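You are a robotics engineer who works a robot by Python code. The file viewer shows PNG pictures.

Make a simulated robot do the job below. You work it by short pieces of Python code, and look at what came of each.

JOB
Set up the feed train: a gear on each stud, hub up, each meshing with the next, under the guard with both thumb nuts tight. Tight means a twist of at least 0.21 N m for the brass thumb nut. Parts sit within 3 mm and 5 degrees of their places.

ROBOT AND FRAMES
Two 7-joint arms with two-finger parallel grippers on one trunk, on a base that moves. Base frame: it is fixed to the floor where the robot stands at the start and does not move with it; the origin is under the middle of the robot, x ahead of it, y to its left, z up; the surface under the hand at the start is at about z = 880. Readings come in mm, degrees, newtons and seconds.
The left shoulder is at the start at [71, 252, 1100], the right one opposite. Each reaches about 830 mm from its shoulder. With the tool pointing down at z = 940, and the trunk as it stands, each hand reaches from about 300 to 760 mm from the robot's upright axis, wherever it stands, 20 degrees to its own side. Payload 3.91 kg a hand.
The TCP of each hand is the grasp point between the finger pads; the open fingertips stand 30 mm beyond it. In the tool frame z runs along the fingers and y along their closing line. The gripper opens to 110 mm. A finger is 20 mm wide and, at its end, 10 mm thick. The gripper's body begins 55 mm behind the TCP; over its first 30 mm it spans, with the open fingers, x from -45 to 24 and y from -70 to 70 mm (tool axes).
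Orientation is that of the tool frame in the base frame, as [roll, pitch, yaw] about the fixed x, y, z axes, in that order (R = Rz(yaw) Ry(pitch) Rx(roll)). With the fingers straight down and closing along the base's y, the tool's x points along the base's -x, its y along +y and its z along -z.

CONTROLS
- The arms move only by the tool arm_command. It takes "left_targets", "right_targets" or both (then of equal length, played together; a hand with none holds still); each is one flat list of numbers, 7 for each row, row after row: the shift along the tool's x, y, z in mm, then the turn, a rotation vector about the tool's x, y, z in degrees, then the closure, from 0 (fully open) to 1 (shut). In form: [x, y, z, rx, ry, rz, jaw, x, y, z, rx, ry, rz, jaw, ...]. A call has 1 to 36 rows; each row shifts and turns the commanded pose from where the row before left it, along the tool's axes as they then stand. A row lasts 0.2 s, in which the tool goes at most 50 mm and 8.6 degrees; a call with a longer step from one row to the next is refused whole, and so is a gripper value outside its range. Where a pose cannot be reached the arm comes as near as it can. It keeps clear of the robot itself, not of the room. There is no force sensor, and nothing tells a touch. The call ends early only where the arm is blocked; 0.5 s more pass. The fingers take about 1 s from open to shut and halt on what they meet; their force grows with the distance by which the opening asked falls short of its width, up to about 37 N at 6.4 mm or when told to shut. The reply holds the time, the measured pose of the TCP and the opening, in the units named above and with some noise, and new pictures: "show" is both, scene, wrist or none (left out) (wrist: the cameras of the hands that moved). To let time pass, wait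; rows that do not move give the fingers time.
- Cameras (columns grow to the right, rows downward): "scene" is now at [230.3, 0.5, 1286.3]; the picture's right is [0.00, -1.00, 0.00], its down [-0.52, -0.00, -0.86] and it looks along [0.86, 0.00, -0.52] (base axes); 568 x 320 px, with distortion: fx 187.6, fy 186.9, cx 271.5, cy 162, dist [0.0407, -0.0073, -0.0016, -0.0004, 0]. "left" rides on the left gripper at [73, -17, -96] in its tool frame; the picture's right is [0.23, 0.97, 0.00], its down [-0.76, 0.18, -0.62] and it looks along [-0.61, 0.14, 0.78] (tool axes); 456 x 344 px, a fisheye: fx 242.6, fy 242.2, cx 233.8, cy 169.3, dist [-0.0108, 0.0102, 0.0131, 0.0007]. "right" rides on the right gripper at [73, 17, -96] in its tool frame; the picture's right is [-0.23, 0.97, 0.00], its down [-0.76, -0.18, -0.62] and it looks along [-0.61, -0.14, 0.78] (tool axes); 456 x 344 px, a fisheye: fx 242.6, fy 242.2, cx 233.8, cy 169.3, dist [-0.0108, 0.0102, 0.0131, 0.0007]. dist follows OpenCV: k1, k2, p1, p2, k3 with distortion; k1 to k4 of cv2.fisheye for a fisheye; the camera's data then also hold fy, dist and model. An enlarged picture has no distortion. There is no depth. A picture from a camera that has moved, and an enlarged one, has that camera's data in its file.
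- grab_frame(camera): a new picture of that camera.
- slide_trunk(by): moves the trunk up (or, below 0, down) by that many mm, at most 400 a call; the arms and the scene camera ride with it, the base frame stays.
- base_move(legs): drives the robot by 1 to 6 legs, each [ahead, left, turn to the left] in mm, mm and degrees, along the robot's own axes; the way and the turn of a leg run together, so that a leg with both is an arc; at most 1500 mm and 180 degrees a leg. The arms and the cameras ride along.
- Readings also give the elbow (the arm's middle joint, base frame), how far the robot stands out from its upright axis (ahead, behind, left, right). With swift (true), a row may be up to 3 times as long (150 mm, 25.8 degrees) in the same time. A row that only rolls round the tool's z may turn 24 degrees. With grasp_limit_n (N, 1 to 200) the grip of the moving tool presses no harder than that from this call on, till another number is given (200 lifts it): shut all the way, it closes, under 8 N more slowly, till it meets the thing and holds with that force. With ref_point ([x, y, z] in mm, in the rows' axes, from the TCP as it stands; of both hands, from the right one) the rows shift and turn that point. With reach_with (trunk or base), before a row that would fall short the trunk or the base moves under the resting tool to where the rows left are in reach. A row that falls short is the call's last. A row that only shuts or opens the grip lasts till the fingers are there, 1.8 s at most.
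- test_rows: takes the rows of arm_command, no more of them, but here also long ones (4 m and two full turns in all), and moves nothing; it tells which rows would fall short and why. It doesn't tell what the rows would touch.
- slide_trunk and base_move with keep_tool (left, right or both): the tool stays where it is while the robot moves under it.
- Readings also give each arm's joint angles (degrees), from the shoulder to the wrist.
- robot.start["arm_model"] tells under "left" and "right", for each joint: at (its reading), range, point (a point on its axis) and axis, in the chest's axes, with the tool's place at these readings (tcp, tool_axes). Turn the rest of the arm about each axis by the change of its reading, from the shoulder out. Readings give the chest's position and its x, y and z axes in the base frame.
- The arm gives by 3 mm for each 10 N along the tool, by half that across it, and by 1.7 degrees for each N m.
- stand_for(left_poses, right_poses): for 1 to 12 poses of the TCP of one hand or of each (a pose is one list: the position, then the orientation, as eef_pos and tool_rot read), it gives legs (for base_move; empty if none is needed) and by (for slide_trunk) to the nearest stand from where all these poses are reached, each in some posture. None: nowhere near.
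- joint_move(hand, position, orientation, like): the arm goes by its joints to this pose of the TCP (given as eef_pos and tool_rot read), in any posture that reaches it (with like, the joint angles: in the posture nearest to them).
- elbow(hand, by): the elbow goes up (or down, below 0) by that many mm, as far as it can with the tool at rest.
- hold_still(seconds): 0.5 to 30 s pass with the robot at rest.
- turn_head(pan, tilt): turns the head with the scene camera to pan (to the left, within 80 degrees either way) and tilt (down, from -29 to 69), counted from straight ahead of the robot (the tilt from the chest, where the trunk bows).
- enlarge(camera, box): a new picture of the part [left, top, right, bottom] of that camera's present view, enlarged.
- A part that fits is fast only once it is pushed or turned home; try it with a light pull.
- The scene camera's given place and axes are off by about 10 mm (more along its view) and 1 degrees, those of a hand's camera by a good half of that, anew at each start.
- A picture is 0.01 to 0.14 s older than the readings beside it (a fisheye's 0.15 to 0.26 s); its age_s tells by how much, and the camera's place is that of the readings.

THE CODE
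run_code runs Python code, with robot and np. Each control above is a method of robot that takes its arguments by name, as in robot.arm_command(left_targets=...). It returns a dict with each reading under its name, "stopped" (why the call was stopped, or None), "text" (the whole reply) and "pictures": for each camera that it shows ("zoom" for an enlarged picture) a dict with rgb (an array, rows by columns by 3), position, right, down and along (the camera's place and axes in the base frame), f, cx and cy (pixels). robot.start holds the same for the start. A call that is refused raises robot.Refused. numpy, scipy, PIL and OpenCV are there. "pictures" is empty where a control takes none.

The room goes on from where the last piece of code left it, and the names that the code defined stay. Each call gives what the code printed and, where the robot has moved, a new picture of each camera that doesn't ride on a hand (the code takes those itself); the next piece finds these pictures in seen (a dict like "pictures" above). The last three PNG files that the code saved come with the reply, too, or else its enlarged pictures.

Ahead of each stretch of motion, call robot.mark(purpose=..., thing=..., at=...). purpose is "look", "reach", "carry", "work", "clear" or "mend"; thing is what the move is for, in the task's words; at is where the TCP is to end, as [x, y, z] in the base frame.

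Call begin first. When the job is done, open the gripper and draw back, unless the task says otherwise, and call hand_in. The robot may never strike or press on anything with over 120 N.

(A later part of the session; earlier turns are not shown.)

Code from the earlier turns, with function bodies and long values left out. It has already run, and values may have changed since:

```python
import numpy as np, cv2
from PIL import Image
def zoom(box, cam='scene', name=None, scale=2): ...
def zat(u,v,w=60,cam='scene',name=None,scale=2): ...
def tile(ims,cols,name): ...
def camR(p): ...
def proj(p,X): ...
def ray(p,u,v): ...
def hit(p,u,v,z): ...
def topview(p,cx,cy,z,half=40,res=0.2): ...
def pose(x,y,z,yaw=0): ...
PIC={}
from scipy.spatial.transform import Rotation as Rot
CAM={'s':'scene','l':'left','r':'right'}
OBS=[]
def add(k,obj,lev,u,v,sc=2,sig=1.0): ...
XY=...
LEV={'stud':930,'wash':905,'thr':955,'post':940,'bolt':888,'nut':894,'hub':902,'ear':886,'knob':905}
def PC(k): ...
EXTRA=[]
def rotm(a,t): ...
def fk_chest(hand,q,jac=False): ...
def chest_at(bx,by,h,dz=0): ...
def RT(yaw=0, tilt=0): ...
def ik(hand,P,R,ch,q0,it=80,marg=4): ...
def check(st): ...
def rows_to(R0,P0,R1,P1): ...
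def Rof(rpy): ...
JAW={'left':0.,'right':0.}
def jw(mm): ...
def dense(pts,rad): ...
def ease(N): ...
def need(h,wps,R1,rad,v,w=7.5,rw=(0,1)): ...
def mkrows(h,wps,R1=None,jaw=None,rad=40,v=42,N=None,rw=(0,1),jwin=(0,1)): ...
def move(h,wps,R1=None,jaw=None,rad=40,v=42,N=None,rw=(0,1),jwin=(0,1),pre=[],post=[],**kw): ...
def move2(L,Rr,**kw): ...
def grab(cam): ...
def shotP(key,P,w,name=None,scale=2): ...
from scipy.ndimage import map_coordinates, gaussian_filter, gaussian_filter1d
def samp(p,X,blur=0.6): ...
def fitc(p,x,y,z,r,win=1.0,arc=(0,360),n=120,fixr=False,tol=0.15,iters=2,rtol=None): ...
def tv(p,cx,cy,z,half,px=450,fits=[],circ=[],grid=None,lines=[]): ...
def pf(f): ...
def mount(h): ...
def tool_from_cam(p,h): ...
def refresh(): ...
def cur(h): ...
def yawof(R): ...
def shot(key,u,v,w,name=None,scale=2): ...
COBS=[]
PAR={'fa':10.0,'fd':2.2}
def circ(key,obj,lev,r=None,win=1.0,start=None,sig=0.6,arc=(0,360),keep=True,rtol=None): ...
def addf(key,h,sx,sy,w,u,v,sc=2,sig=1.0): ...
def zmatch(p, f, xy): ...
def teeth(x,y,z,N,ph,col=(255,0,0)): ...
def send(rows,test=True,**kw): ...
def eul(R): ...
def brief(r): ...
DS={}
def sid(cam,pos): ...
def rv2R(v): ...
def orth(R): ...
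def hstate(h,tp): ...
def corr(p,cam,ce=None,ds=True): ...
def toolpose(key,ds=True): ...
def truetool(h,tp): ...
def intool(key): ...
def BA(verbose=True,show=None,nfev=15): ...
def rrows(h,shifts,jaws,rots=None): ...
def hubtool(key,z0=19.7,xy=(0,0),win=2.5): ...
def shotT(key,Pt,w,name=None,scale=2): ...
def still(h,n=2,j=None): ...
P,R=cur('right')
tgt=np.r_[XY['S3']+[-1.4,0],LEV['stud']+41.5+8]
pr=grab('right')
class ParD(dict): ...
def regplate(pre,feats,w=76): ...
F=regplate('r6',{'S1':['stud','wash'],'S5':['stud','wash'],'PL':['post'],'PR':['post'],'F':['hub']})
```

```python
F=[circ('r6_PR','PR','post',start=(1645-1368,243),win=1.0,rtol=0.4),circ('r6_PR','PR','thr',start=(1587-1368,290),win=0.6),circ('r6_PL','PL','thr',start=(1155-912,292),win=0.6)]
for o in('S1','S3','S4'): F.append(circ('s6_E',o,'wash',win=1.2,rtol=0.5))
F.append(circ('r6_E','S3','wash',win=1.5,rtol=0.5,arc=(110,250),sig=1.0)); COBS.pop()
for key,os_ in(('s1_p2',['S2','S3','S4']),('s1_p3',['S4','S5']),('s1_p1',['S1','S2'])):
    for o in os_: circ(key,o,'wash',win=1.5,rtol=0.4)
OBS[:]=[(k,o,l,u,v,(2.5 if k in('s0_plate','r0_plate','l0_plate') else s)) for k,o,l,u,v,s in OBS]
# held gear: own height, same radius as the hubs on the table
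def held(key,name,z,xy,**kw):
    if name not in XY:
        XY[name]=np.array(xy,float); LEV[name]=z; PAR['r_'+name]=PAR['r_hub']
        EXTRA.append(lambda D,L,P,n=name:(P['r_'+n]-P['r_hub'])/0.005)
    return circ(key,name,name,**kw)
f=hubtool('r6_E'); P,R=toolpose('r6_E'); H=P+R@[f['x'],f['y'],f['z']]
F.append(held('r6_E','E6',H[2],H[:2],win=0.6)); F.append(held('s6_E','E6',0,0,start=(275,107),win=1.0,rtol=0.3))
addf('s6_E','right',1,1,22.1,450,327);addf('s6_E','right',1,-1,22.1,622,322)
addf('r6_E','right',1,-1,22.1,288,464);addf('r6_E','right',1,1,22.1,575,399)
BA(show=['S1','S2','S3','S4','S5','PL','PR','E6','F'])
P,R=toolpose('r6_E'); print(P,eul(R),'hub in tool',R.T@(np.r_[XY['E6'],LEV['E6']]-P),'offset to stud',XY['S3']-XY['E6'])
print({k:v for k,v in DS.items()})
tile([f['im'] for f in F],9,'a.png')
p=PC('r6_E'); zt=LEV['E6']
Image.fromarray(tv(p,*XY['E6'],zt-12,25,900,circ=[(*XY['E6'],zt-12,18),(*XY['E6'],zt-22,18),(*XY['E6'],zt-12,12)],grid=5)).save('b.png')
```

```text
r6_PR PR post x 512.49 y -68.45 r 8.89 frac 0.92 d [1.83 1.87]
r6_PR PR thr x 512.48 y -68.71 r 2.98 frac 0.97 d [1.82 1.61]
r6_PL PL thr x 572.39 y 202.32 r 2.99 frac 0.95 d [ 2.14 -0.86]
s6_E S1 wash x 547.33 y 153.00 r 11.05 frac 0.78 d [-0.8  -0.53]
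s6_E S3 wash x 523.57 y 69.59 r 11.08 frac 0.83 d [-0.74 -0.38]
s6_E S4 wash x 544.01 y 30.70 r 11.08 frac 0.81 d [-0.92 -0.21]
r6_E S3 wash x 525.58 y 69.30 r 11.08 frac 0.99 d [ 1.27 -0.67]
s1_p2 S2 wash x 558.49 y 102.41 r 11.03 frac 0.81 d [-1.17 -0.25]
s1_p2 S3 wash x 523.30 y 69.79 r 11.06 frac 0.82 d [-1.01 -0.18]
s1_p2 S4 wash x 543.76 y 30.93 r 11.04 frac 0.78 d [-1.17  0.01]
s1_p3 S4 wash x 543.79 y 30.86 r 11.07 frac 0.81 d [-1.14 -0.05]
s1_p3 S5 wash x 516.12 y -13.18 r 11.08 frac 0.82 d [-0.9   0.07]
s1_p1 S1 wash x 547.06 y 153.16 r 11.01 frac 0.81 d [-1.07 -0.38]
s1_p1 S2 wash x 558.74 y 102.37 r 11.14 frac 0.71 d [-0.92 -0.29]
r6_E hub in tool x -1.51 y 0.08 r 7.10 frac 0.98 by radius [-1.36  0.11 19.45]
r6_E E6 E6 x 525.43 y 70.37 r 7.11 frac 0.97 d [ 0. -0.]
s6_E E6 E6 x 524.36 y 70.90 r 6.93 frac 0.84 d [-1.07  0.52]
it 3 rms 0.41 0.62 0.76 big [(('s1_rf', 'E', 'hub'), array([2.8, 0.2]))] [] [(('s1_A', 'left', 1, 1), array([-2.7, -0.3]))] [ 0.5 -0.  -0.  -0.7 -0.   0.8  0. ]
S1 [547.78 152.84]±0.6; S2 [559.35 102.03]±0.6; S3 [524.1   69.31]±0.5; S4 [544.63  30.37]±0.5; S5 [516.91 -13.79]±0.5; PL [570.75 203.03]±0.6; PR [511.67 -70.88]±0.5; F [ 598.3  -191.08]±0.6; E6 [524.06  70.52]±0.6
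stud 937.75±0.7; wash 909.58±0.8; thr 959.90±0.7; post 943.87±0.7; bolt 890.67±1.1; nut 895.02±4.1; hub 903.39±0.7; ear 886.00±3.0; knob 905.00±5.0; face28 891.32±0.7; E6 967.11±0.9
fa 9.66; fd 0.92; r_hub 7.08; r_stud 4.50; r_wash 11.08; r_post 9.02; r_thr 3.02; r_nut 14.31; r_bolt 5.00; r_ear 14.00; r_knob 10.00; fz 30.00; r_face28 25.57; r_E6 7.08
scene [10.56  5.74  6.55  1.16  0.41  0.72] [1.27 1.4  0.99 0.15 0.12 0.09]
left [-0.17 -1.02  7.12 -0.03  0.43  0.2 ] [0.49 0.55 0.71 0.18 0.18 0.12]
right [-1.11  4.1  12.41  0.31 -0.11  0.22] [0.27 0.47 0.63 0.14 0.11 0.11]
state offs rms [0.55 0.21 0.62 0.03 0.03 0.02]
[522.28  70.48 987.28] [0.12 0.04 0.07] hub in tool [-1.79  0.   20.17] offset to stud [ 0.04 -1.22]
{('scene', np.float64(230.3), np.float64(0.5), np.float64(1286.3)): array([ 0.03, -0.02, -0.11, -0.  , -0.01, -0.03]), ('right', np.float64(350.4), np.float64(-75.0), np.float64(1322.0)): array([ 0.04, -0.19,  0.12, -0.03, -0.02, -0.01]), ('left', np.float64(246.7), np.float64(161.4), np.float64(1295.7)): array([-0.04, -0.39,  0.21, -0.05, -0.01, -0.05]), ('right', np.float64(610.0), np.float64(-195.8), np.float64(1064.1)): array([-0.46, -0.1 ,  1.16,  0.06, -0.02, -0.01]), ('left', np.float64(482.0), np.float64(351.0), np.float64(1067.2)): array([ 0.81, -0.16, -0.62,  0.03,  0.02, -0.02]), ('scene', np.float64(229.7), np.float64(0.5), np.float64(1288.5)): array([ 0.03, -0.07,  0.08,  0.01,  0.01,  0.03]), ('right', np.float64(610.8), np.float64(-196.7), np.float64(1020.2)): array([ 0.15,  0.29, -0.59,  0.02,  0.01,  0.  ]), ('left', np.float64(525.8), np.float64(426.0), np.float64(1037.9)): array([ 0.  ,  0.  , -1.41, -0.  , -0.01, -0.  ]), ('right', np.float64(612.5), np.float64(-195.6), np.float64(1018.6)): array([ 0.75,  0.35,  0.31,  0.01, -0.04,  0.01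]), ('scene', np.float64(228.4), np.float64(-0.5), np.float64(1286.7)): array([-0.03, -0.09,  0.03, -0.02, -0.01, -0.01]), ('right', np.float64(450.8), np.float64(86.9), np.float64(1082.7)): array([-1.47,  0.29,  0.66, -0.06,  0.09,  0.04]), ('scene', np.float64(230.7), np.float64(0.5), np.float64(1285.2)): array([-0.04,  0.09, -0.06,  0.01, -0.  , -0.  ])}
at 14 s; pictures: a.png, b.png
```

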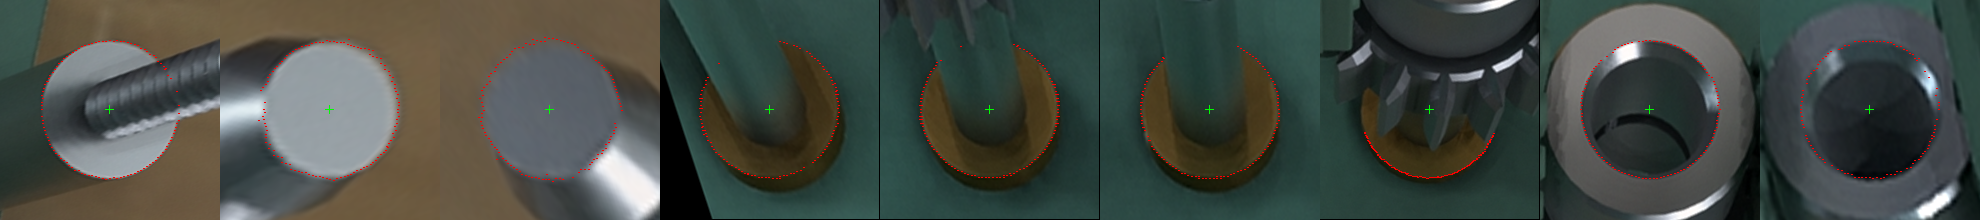

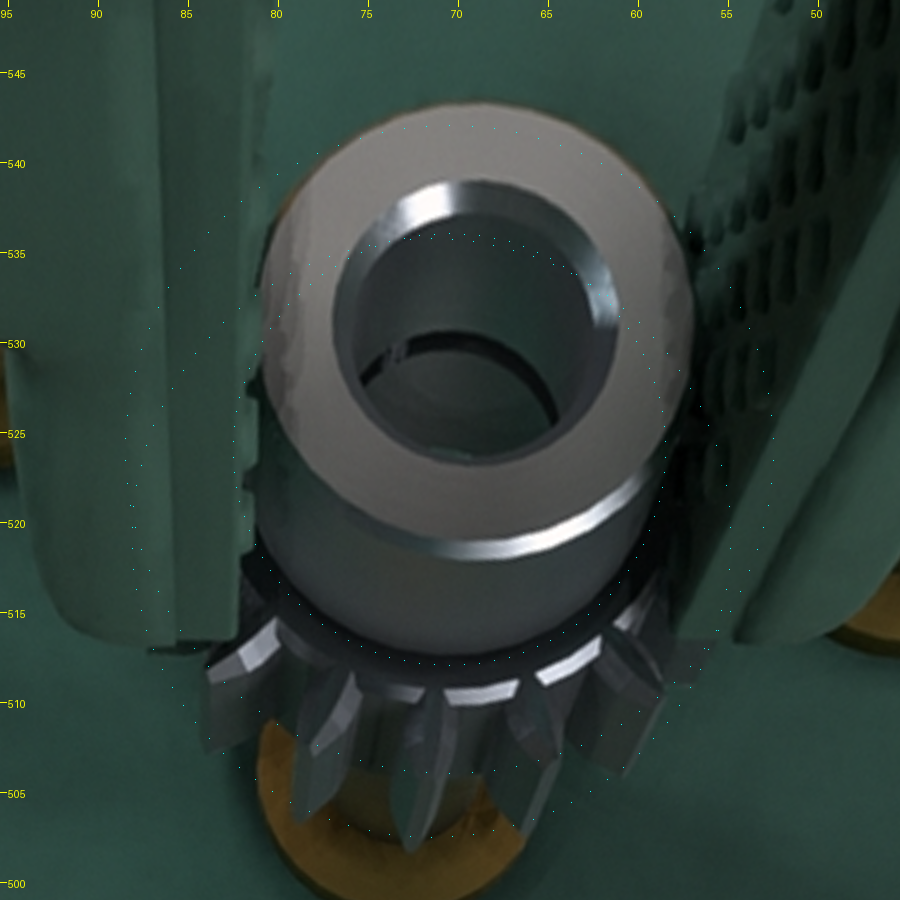

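```python
def wrows(h,shifts,jaw=None,yaws=None):
    # world shifts -> rows
    P,R=cur(h); rows=[]
    for i,s in enumerate(shifts):
        y=0 if yaws is None else yaws[i]; R2=rotm([0,0,1],y)@R
        j=JAW[h] if jaw is None else (jaw[i] if np.ndim(jaw) else jaw)
        rows.append(list(R.T@np.array(s,float))+list(np.degrees(Rot.from_matrix(R.T@R2).as_rotvec()))+[j]); R=R2
    return rows
robot.mark(purpose='carry',thing='16-tooth gear onto the middle stud',at=[522.3,69.3,951.8])
z0=cur('right')[0][2]
r=send({'right':wrows('right',[[0.04,-1.2,-2],[0,0,-3.5],[0,0,-3.5],[0,0,-3.5],[0,0,-3.5],[0,0,0]])})
print('dz',cur('right')[0][2]-z0)
shotT('r7_E',[0,0,40],130,'a.png'); hubtool('r7_E'); shotP('s7_E',[*XY['S3'],935],75,'b.png');
```

```text
left cam-tcp [598.36 447.24 923.53] [ 0.08 -0.01  0.16] | read [600.0, 446.3, 922.3] w 22.2 q [122.8, 52.9, -92.7, 68.3, 91.8, -90.4, 15.4]
right cam-tcp [523.4   68.95 970.73] [-0.06 -0.24 -0.04] | read [520.7, 70.0, 971.3] w 22.1 q [131.2, -1.6, -95.2, 70.8, -77.7, 88.6, -108.4]
t 15.3 stopped None {"right joints allow a turn about the tool's z of": [290.0, -60.0]} chest [54.1, 0.3, 1108.5]
dz -15.987890390468806
r7_E hub in tool x -1.40 y 0.07 r 7.11 frac 0.98 by radius [-1.2   0.12 19.36]
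at 15 s; pictures: scene, a.png, b.png
```

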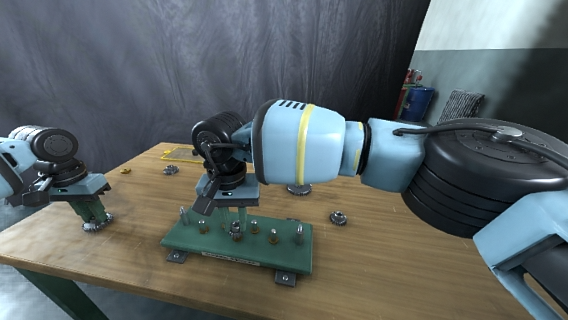

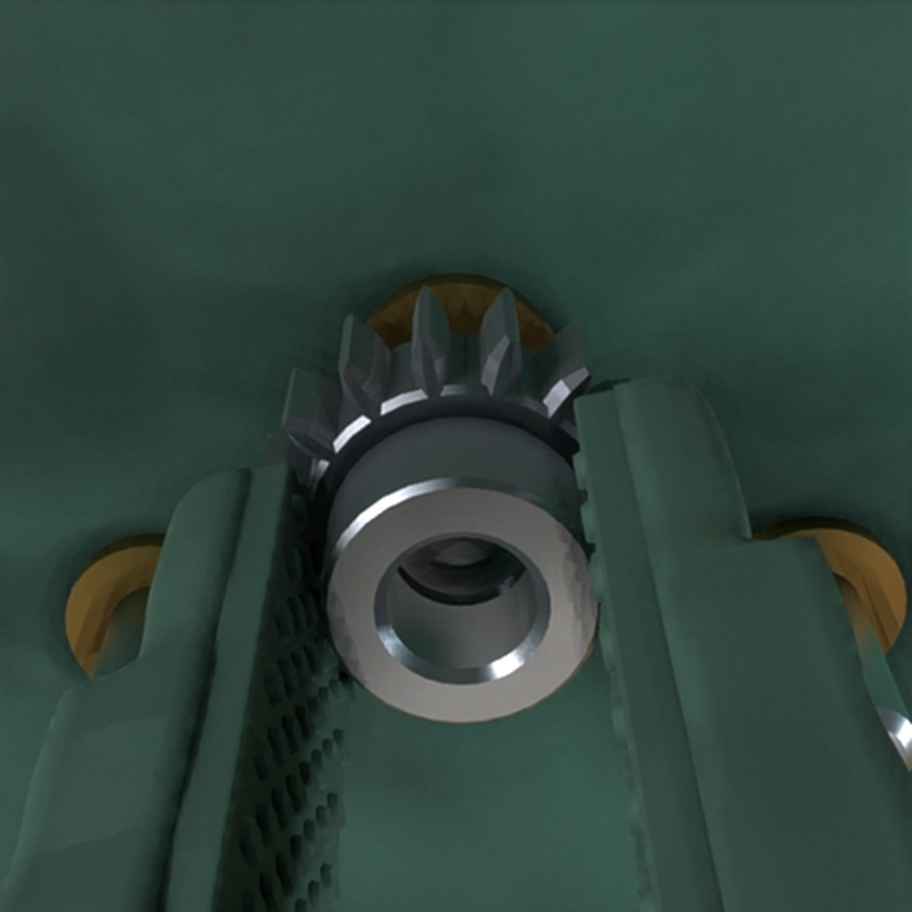

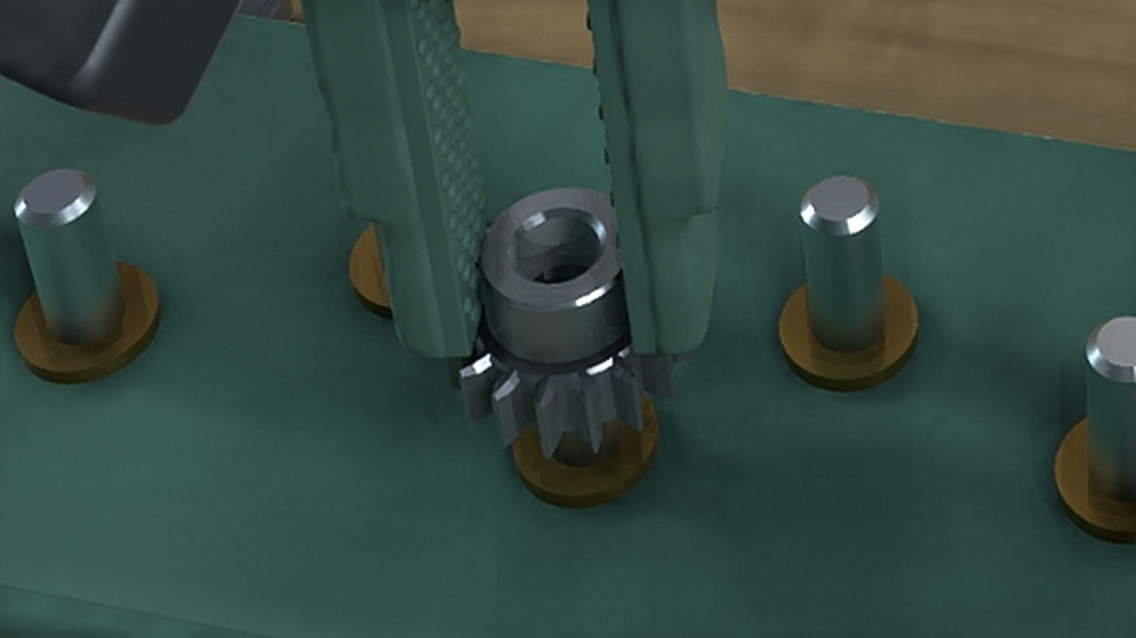

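```python
z0=cur('right')[0][2]
r=send({'right':wrows('right',[[0,0,-4],[0,0,-6],[0,0,-5],[0,0,-3.5],[0,0,-2],[0,0,0]])})
print('dz',cur('right')[0][2]-z0)
shotT('r8_E',[0,0,30],130,'a.png'); hubtool('r8_E'); shotP('s8_E',[*XY['S3'],925],75,'b.png');
q=intool('r8_E'); f=fitc(q,-1.5,0,19.7-6.2,4.5,win=1.5,rtol=0.3); print(pf(f))
```

```text
left cam-tcp [598.11 447.19 923.58] [ 0.09 -0.04  0.19] | read [599.8, 446.3, 922.3] w 22.2 q [122.8, 52.9, -92.7, 68.3, 91.8, -90.4, 15.4]
right cam-tcp [523.09  68.95 953.35] [ 0.   -0.12 -0.04] | read [521.2, 68.0, 952.7] w 22.1 q [129.6, -1.4, -96.1, 71.3, -78.8, 87.1, -108.1]
t 16.6 stopped None {"right joints allow a turn about the tool's z of": [290.0, -60.0]} chest [53.6, 0.3, 1108.6]
dz -17.37456634274497
r8_E hub in tool x -1.44 y 0.07 r 7.10 frac 0.78 by radius [-1.27  0.1  19.4 ]
x -0.27 y 0.33 r 4.44 frac 1.00
at 17 s; pictures: scene, a.png, b.png
```

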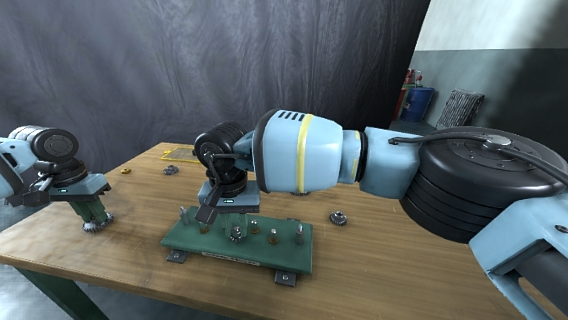

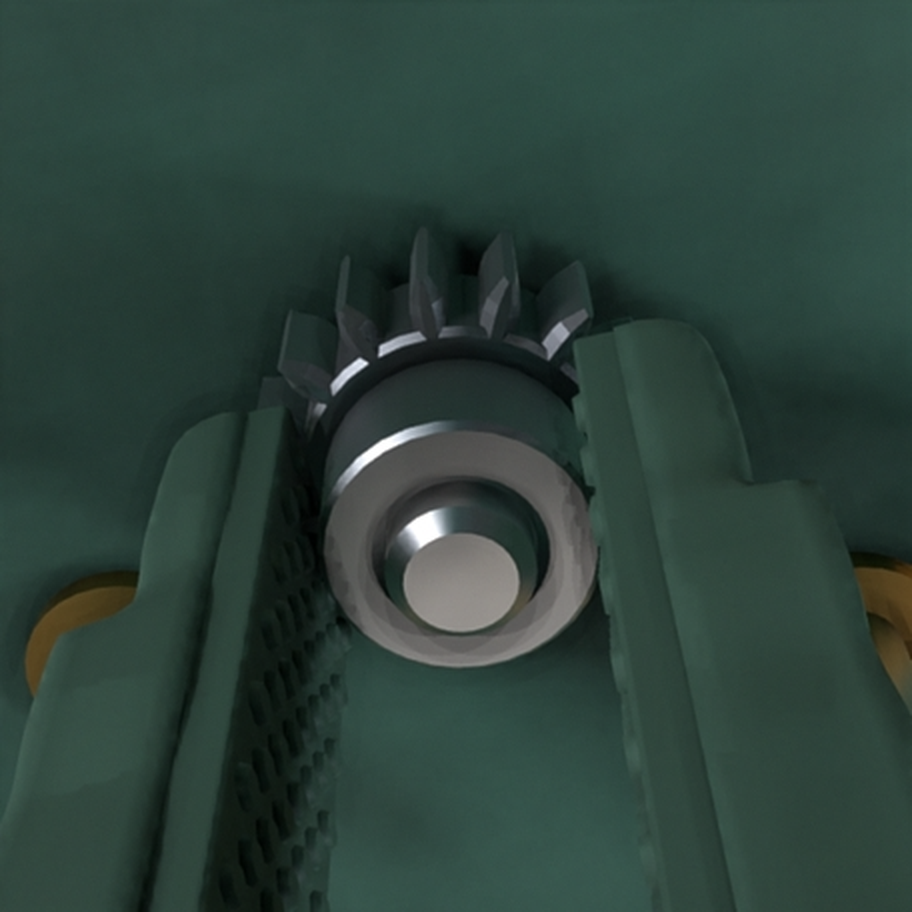

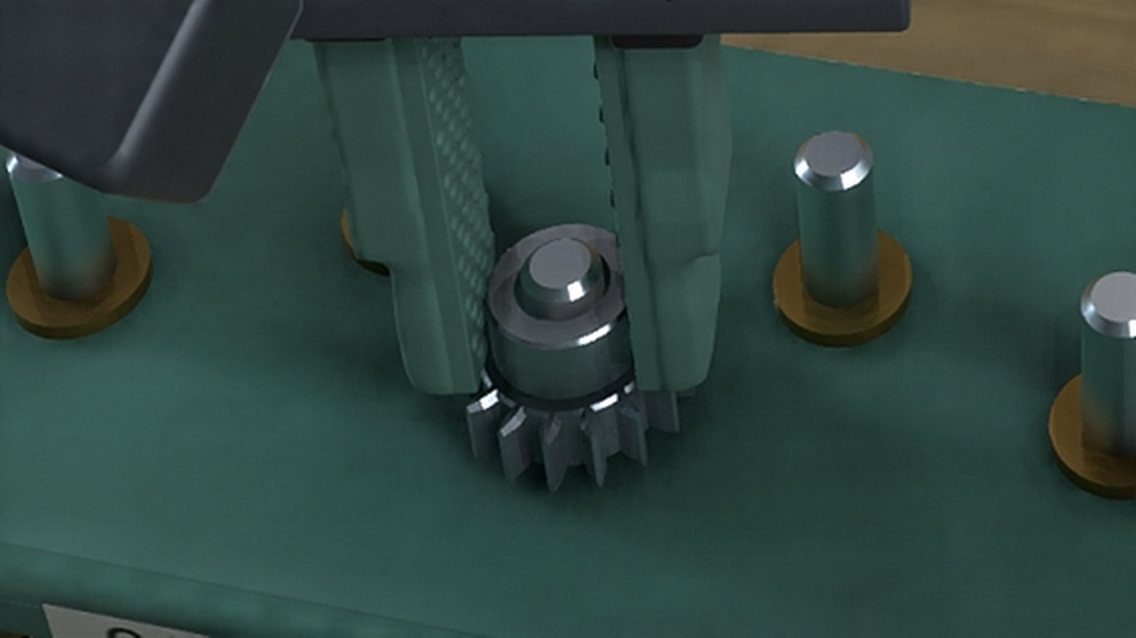

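```python
def toothsegs(p,x,y,zf,N,ph,up=1,arc=None):
    segs=[]; c=p['position']; vd=np.degrees(np.arctan2(c[1]-y,c[0]-x))
    for k in range(N):
        a=ph+k*360/N; rel=(a-vd+180)%360-180
        if arc is not None and not any(lo<=rel<=hi for lo,hi in arc): continue
        e=np.array([np.cos(np.radians(a)),np.sin(np.radians(a)),0]); t=np.array([-e[1],e[0],0]); C=np.array([x,y,zf]); Z=np.array([0,0,up])
        tip=C+e*(N+1.95)
        if abs(rel)<75: segs.append((tip-Z*1.2,tip-Z*10.8))
        for s in(1,-1): segs.append((tip-Z*0.9+s*t*0.15,C+e*(N-0.1)+s*t*0.95-Z*0.9))
    return segs
def phasefit(p,x,y,zf,N,up=1,arc=None,px=700,half=None):
    g=np.log(p['rgb'].astype(float).mean(2)+15); gx=gaussian_filter(g,0.9,order=(0,1)); gy=gaussian_filter(g,0.9,order=(1,0))
    phs=np.linspace(0,360/N,48,endpoint=False); sc=[]
    for ph in phs:
        S=np.array(toothsegs(p,x,y,zf,N,ph,up,arc)); a=proj(p,S[:,0]); b=proj(p,S[:,1]); d=b-a; L=np.linalg.norm(d,axis=1)+1e-9; n=np.c_[-d[:,1],d[:,0]]/L[:,None]
        t=np.linspace(0.05,0.95,12); U=a[:,None]+d[:,None]*t[None,:,None]
        v=map_coordinates(gx,[U[...,1],U[...,0]],order=1)*n[:,:1]+map_coordinates(gy,[U[...,1],U[...,0]],order=1)*n[:,1:]
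        sc.append((np.sqrt(np.abs(v.mean(1)))*np.sqrt(L)).sum()/np.sqrt(L).sum())
    sc=gaussian_filter1d(np.array(sc),1.2,mode='wrap'); i=int(np.argmax(sc)); a,b,c=sc[i-1],sc[i],sc[(i+1)%48]
    ph=phs[i]+0.5*(a-c)/(a-2*b+c)*phs[1]
    im=tv(p,x,y,zf,half or N+9,px,lines=[(tuple(a),tuple(b),(255,40,40)) for a,b in toothsegs(p,x,y,zf,N,ph,up,arc)])
    print('N',N,'phase %.2f'%ph,'contrast %.2f'%(sc.max()/np.median(sc))); return ph,im
def heldworld(key,z0=19.7):
    f=hubtool(key,z0); P,R=toolpose(key); return P+R@[f['x'],f['y'],f['z']],f
H,f=heldworld('r8_E'); phE,im1=phasefit(PC('r8_E'),H[0],H[1],H[2]-12,16,arc=[(-60,60)])
H,fA=heldworld('l5_A'); phA,im2=phasefit(PC('l5_A'),H[0],H[1],H[2]-12,28,arc=[(-70,70),(160,180),(-180,-160)])
tile([im1,im2],2,'a.png')
def meshphase(Ni,phi,Pi,Nj,Pj):
    th=np.degrees(np.arctan2(Pj[1]-Pi[1],Pj[0]-Pi[0]))
    return ((180-Ni*(phi-th))/Nj+th+180)%(360/Nj)
def wrap(a,p): return (a+p/2)%p-p/2
want=meshphase(16,phE,XY['S3'],28,XY['S4']); print(want, 'yaw options',wrap(want-phA,360/28)+yawof(toolpose('l5_A')[1])+np.arange(-2,2)*360/28)
```

```text
r8_E hub in tool x -1.44 y 0.07 r 7.10 frac 0.78 by radius [-1.27  0.1  19.4 ]
N 16 phase 17.28 contrast 1.72
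l5_A hub in tool x -0.42 y 0.14 r 7.17 frac 0.91 by radius [ 0.46 -0.07 18.33]
N 28 phase 11.78 contrast 1.46
1.6660551322318113 yaw options [-22.8   -9.94   2.91  15.77]
at 17 s; pictures: a.png
```

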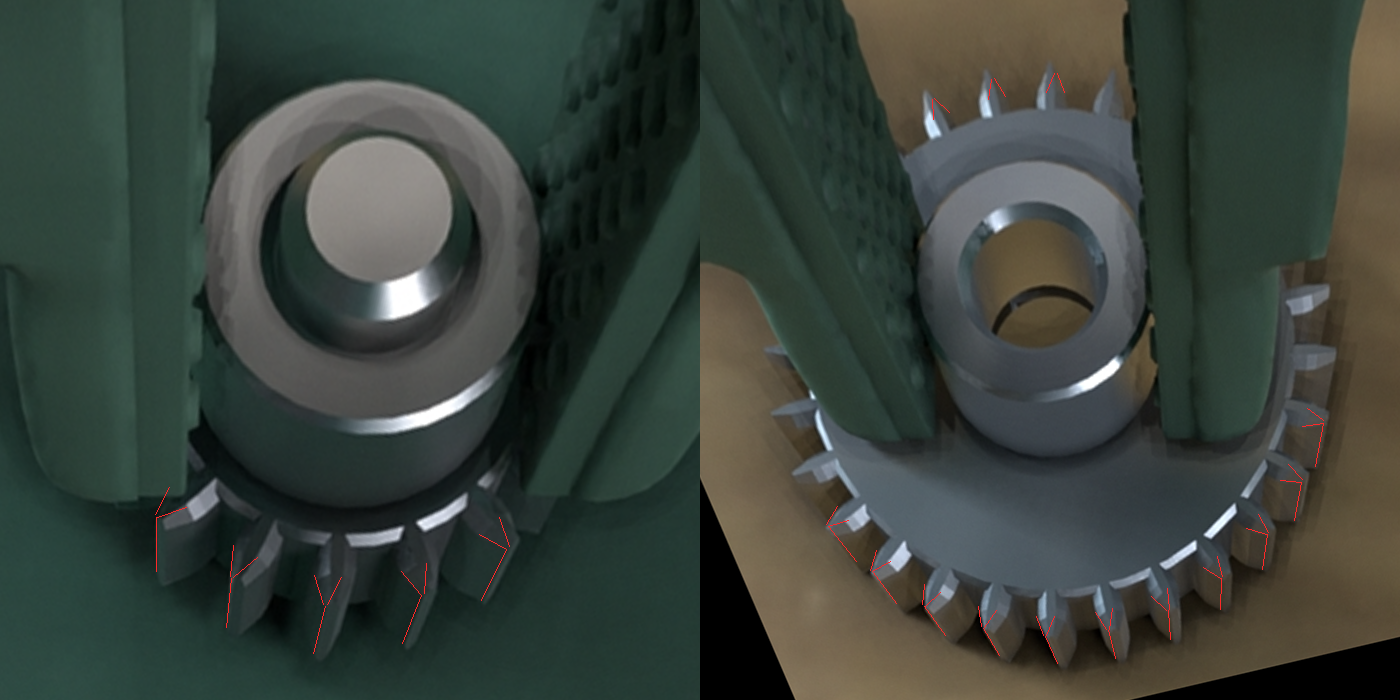

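```python
def toothsegs(p,x,y,zf,N,ph,up=1,arc=None):
    segs=[]; c=p['position']; vd=np.degrees(np.arctan2(c[1]-y,c[0]-x))
    for k in range(N):
        a=ph+k*360/N; rel=(a-vd+180)%360-180
        if arc is not None and not any(lo<=rel<=hi for lo,hi in arc): continue
        e=np.array([np.cos(np.radians(a)),np.sin(np.radians(a)),0]); t=np.array([-e[1],e[0],0]); C=np.array([x,y,zf]); Z=np.array([0,0,up])
        tip=C+e*(N+TT['tip']); v=(c-tip)[:2]; v/=np.linalg.norm(v)
        for s in(1,-1):
            tp=tip+s*t*TT['wt']; mid=C+e*(N+TT['rm'])+s*t*TT['wm']; root=C+e*(N-2.0)+s*t*TT['wr']
            d=(tp-mid)[:2]; n=s*np.array([-d[1],d[0]]); n/=np.linalg.norm(n); facing=n@v>0.05
            segs.append((tp-Z*TT['ch'],mid-Z*TT['ch']))
            segs.append((mid-Z*TT['ch'],root-Z*TT['ch']))
            if abs(rel)<70: segs.append((tp-Z*1.2,tp-Z*TT['h']))
            if abs(rel)<70 and facing: segs.append((tp-Z*TT['h'],mid-Z*TT['h']))
    return segs
TT=dict(tip=2.0,wt=0.2,rm=-0.1,wm=1.05,wr=0.9,ch=0.7,h=11.3)
H,f=heldworld('r8_E'); phE,im1=phasefit(PC('r8_E'),H[0],H[1],H[2]-12,16,arc=[(-60,60)])
H,fA=heldworld('l5_A',19.0); phA,im2=phasefit(PC('l5_A'),H[0],H[1],H[2]-12,28,arc=[(-70,70),(160,180),(-180,-160)])
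ph0,im3=phasefit(PC('r1_E'),*XY['E'],LEV['hub']-12,16,arc=[(-110,110)])
tile([im1,im2,im3],3,'a.png')
want=meshphase(16,phE,XY['S3'],28,XY['S4']); print(want, 'yaw options',wrap(want-phA,360/28)+yawof(toolpose('l5_A')[1])+np.arange(-2,2)*360/28)
```

```text
r8_E hub in tool x -1.44 y 0.07 r 7.10 frac 0.78 by radius [-1.27  0.1  19.4 ]
N 16 phase 17.26 contrast 1.51
l5_A hub in tool x 0.03 y 0.03 r 7.13 frac 0.91 by radius [ 0.45 -0.07 18.33]
N 28 phase 12.12 contrast 1.46
N 16 phase 17.64 contrast 1.55
1.6782767752612742 yaw options [-23.12 -10.27   2.59  15.45]
at 17 s; pictures: none, as the robot has not moved
```

View /workdir/runs/start0/a.png

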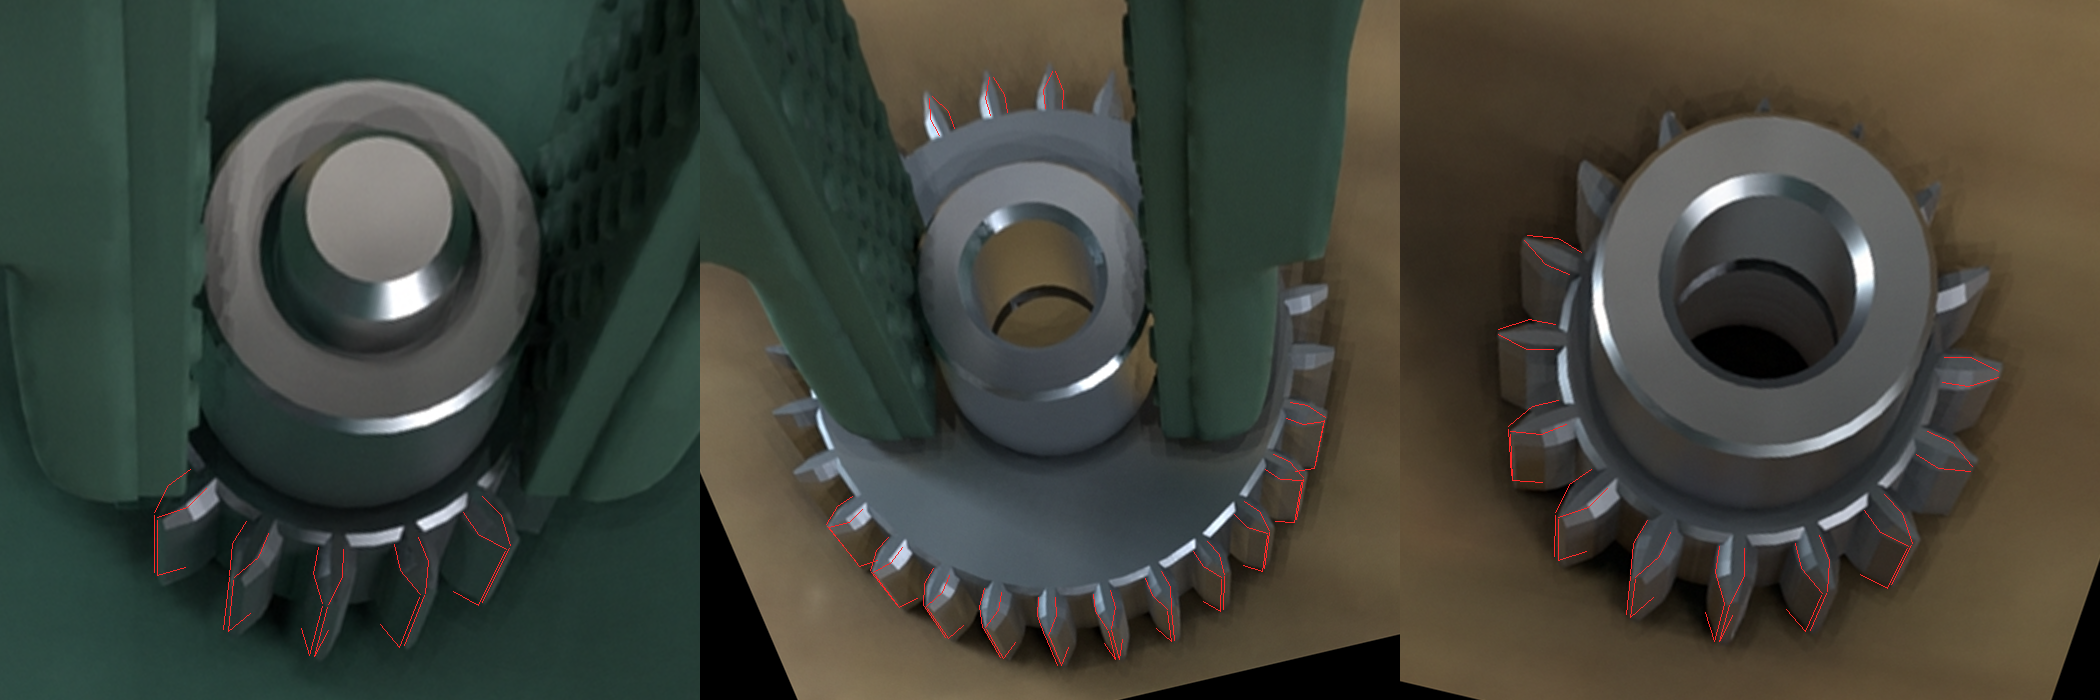

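```python
def phasefit(p,x,y,zf,N,arc=None,px=600,half=None,rf=None):
    c=p['position']; vd=np.degrees(np.arctan2(c[1]-y,c[0]-x)); M=48; pit=360/N
    arc=arc or [(-180,180)]; rr=np.linspace(N-3.4,N+2.6,61); acc=[]
    for k in range(N):
        rel=wrap((k+0.5)*pit-vd,360)
        if not any(lo<=rel<=hi for lo,hi in arc): continue
        a=np.radians((k+np.arange(M)/M)*pit)
        X=np.dstack([x+rr[:,None]*np.cos(a),y+rr[:,None]*np.sin(a),np.full((61,M),zf)])
        I=np.log(samp(p,X,0.5)+15)
        if np.isnan(I).any(): continue
        ref=np.median(I[2:7].reshape(-1,3),0)
        acc.append(np.minimum(np.linalg.norm(I-ref,axis=2),0.35))
    D=np.mean(acc,0); prof=D[(rr>N-2.1)&(rr<N+0.2)].mean(0)
    sm=gaussian_filter1d(prof,2.5,mode='wrap'); i=int(np.argmin(sm)); a,b,c_=sm[i-1],sm[i],sm[(i+1)%M]
    ph=((i+0.5*(a-c_)/(a-2*b+c_))*pit/M)%pit
    im=tv(p,x,y,zf,half or N+9,px,lines=[(tuple(a),tuple(b),(255,40,40)) for a,b in toothsegs(p,x,y,zf,N,ph,1,arc)])
    ins=cv2.resize(np.roll(np.uint8(D/0.35*255),M//2-i,1)[::-1],(120,120)); im[:120,:120]=ins[...,None]
    print('N',N,'phase %.2f'%ph,'contrast %.2f'%(np.median(sm)/sm.min()),len(acc)); return ph,im
H,f=heldworld('r8_E'); phE,im1=phasefit(PC('r8_E'),H[0],H[1],H[2]-12,16,arc=[(-60,60)])
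H,fA=heldworld('l5_A',18.8); phA,im2=phasefit(PC('l5_A'),H[0],H[1],H[2]-12,28,arc=[(-70,70),(160,180),(-180,-160)])
ph0,im3=phasefit(PC('r1_E'),*XY['E'],LEV['hub']-12,16,arc=[(-110,110)])
tile([im1,im2,im3],3,'a.png')
want=meshphase(16,phE,XY['S3'],28,XY['S4']); print(want, 'yaw options',wrap(want-phA,360/28)+yawof(toolpose('l5_A')[1])+np.arange(-2,2)*360/28)
```

```text
r8_E hub in tool x -1.44 y 0.07 r 7.10 frac 0.78 by radius [-1.27  0.1  19.4 ]
N 16 phase 15.69 contrast 1.27 5
l5_A hub in tool x 0.15 y 0.00 r 7.11 frac 0.91 by radius [ 0.45 -0.07 18.34]
N 28 phase 0.02 contrast 2.16 14
N 16 phase 19.42 contrast 1.52 9
2.5768497192101663 yaw options [-22.98 -10.12   2.73  15.59]
at 17 s; pictures: a.png
```

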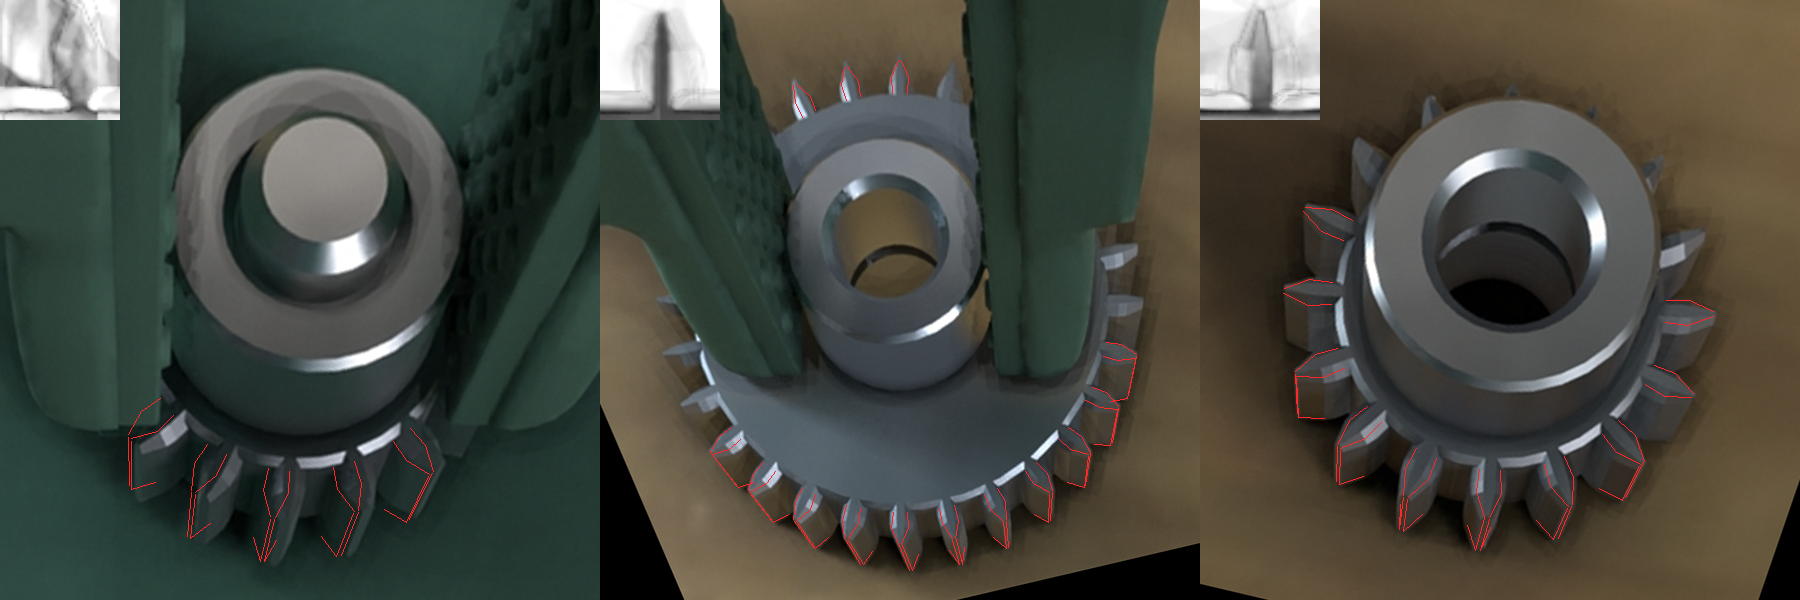

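```python
phE=19.0
def padrows(rows,N): return rows+[[0,0,0,0,0,0,rows[-1][6]]]*(N-len(rows))
def release_rows(h,w=35): return [[0,0,0,0,0,0,jw(w)]]
def withjaw(h,j,fn):
    o=JAW[h]; JAW[h]=j
    try: return fn()
    finally: JAW[h]=o
robot.mark(purpose='clear',thing='16-tooth gear',at=[523,69,953])
r=send({'right':release_rows('right')})
P,R=cur('right'); Pl,Rl=cur('left')
tgt=np.r_[XY['S4'],987.5]
rr_=mkrows('right',[[P[0],P[1],1000],[*XY['F'],1000],[*XY['F'],957]],R1=RT(0),jaw=jw(60),rad=22,jwin=(0.25,0.8))
rl_=mkrows('left',[[Pl[0],Pl[1],1030],[tgt[0]+2,tgt[1]+20,1030],tgt],R1=RT(-12),rad=55)
N=max(len(rr_),len(rl_))+2; print(len(rr_),len(rl_))
robot.mark(purpose='carry',thing='28-tooth gear to the fourth stud (right hand goes on to the 20-tooth gear)',at=list(tgt))
r=send({'left':padrows(rl_,N),'right':padrows(rr_,N)})
pl=grab('left'); pr=grab('right')
tile([cv2.resize(pl['rgb'],None,fx=2,fy=2),cv2.resize(pr['rgb'],None,fx=2,fy=2)],2,'a.png')
shotT('l9_A',[0,0,35],170,'b.png'); shotP('s9_A',[*XY['S4'],940],75,'c.png');
```

```text
left cam-tcp [598.1  447.25 923.56] [ 0.08 -0.03  0.17] | read [599.7, 446.3, 922.3] w 22.2 q [122.8, 52.9, -92.7, 68.3, 91.8, -90.4, 15.4]
right cam-tcp [522.14  69.79 952.6 ] [ 0.07 -0.25  0.06] | read [521.2, 71.1, 951.9] w 34.7 q [129.5, -1.4, -96.2, 71.7, -79.0, 86.9, -107.8]
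t 17.2 stopped None {"right joints allow a turn about the tool's z of": [290.0, -60.0]} chest [53.8, 0.4, 1108.5]
11 15
left cam-tcp [544.94  30.38 987.48] [ -0.31   0.18 -11.94] | read [545.5, 30.9, 987.6] w 22.2 q [128.5, 13.5, -89.6, 79.9, 98.3, -93.7, 54.7]
right cam-tcp [ 599.05 -192.28  956.21] [-0.09  0.25 -0.42] | read [597.5, -191.2, 956.9] w 59.9 q [129.0, 31.0, -97.3, 79.0, -81.6, 89.3, -132.3]
t 20.7 stopped None {"left joints allow a turn about the tool's z of": [220.0, -120.0], "right joints allow a turn about the tool's z of": [320.0, -40.0]} chest [53.2, 0.3, 1111.4]
at 21 s; pictures: scene, a.png, b.png, c.png
```

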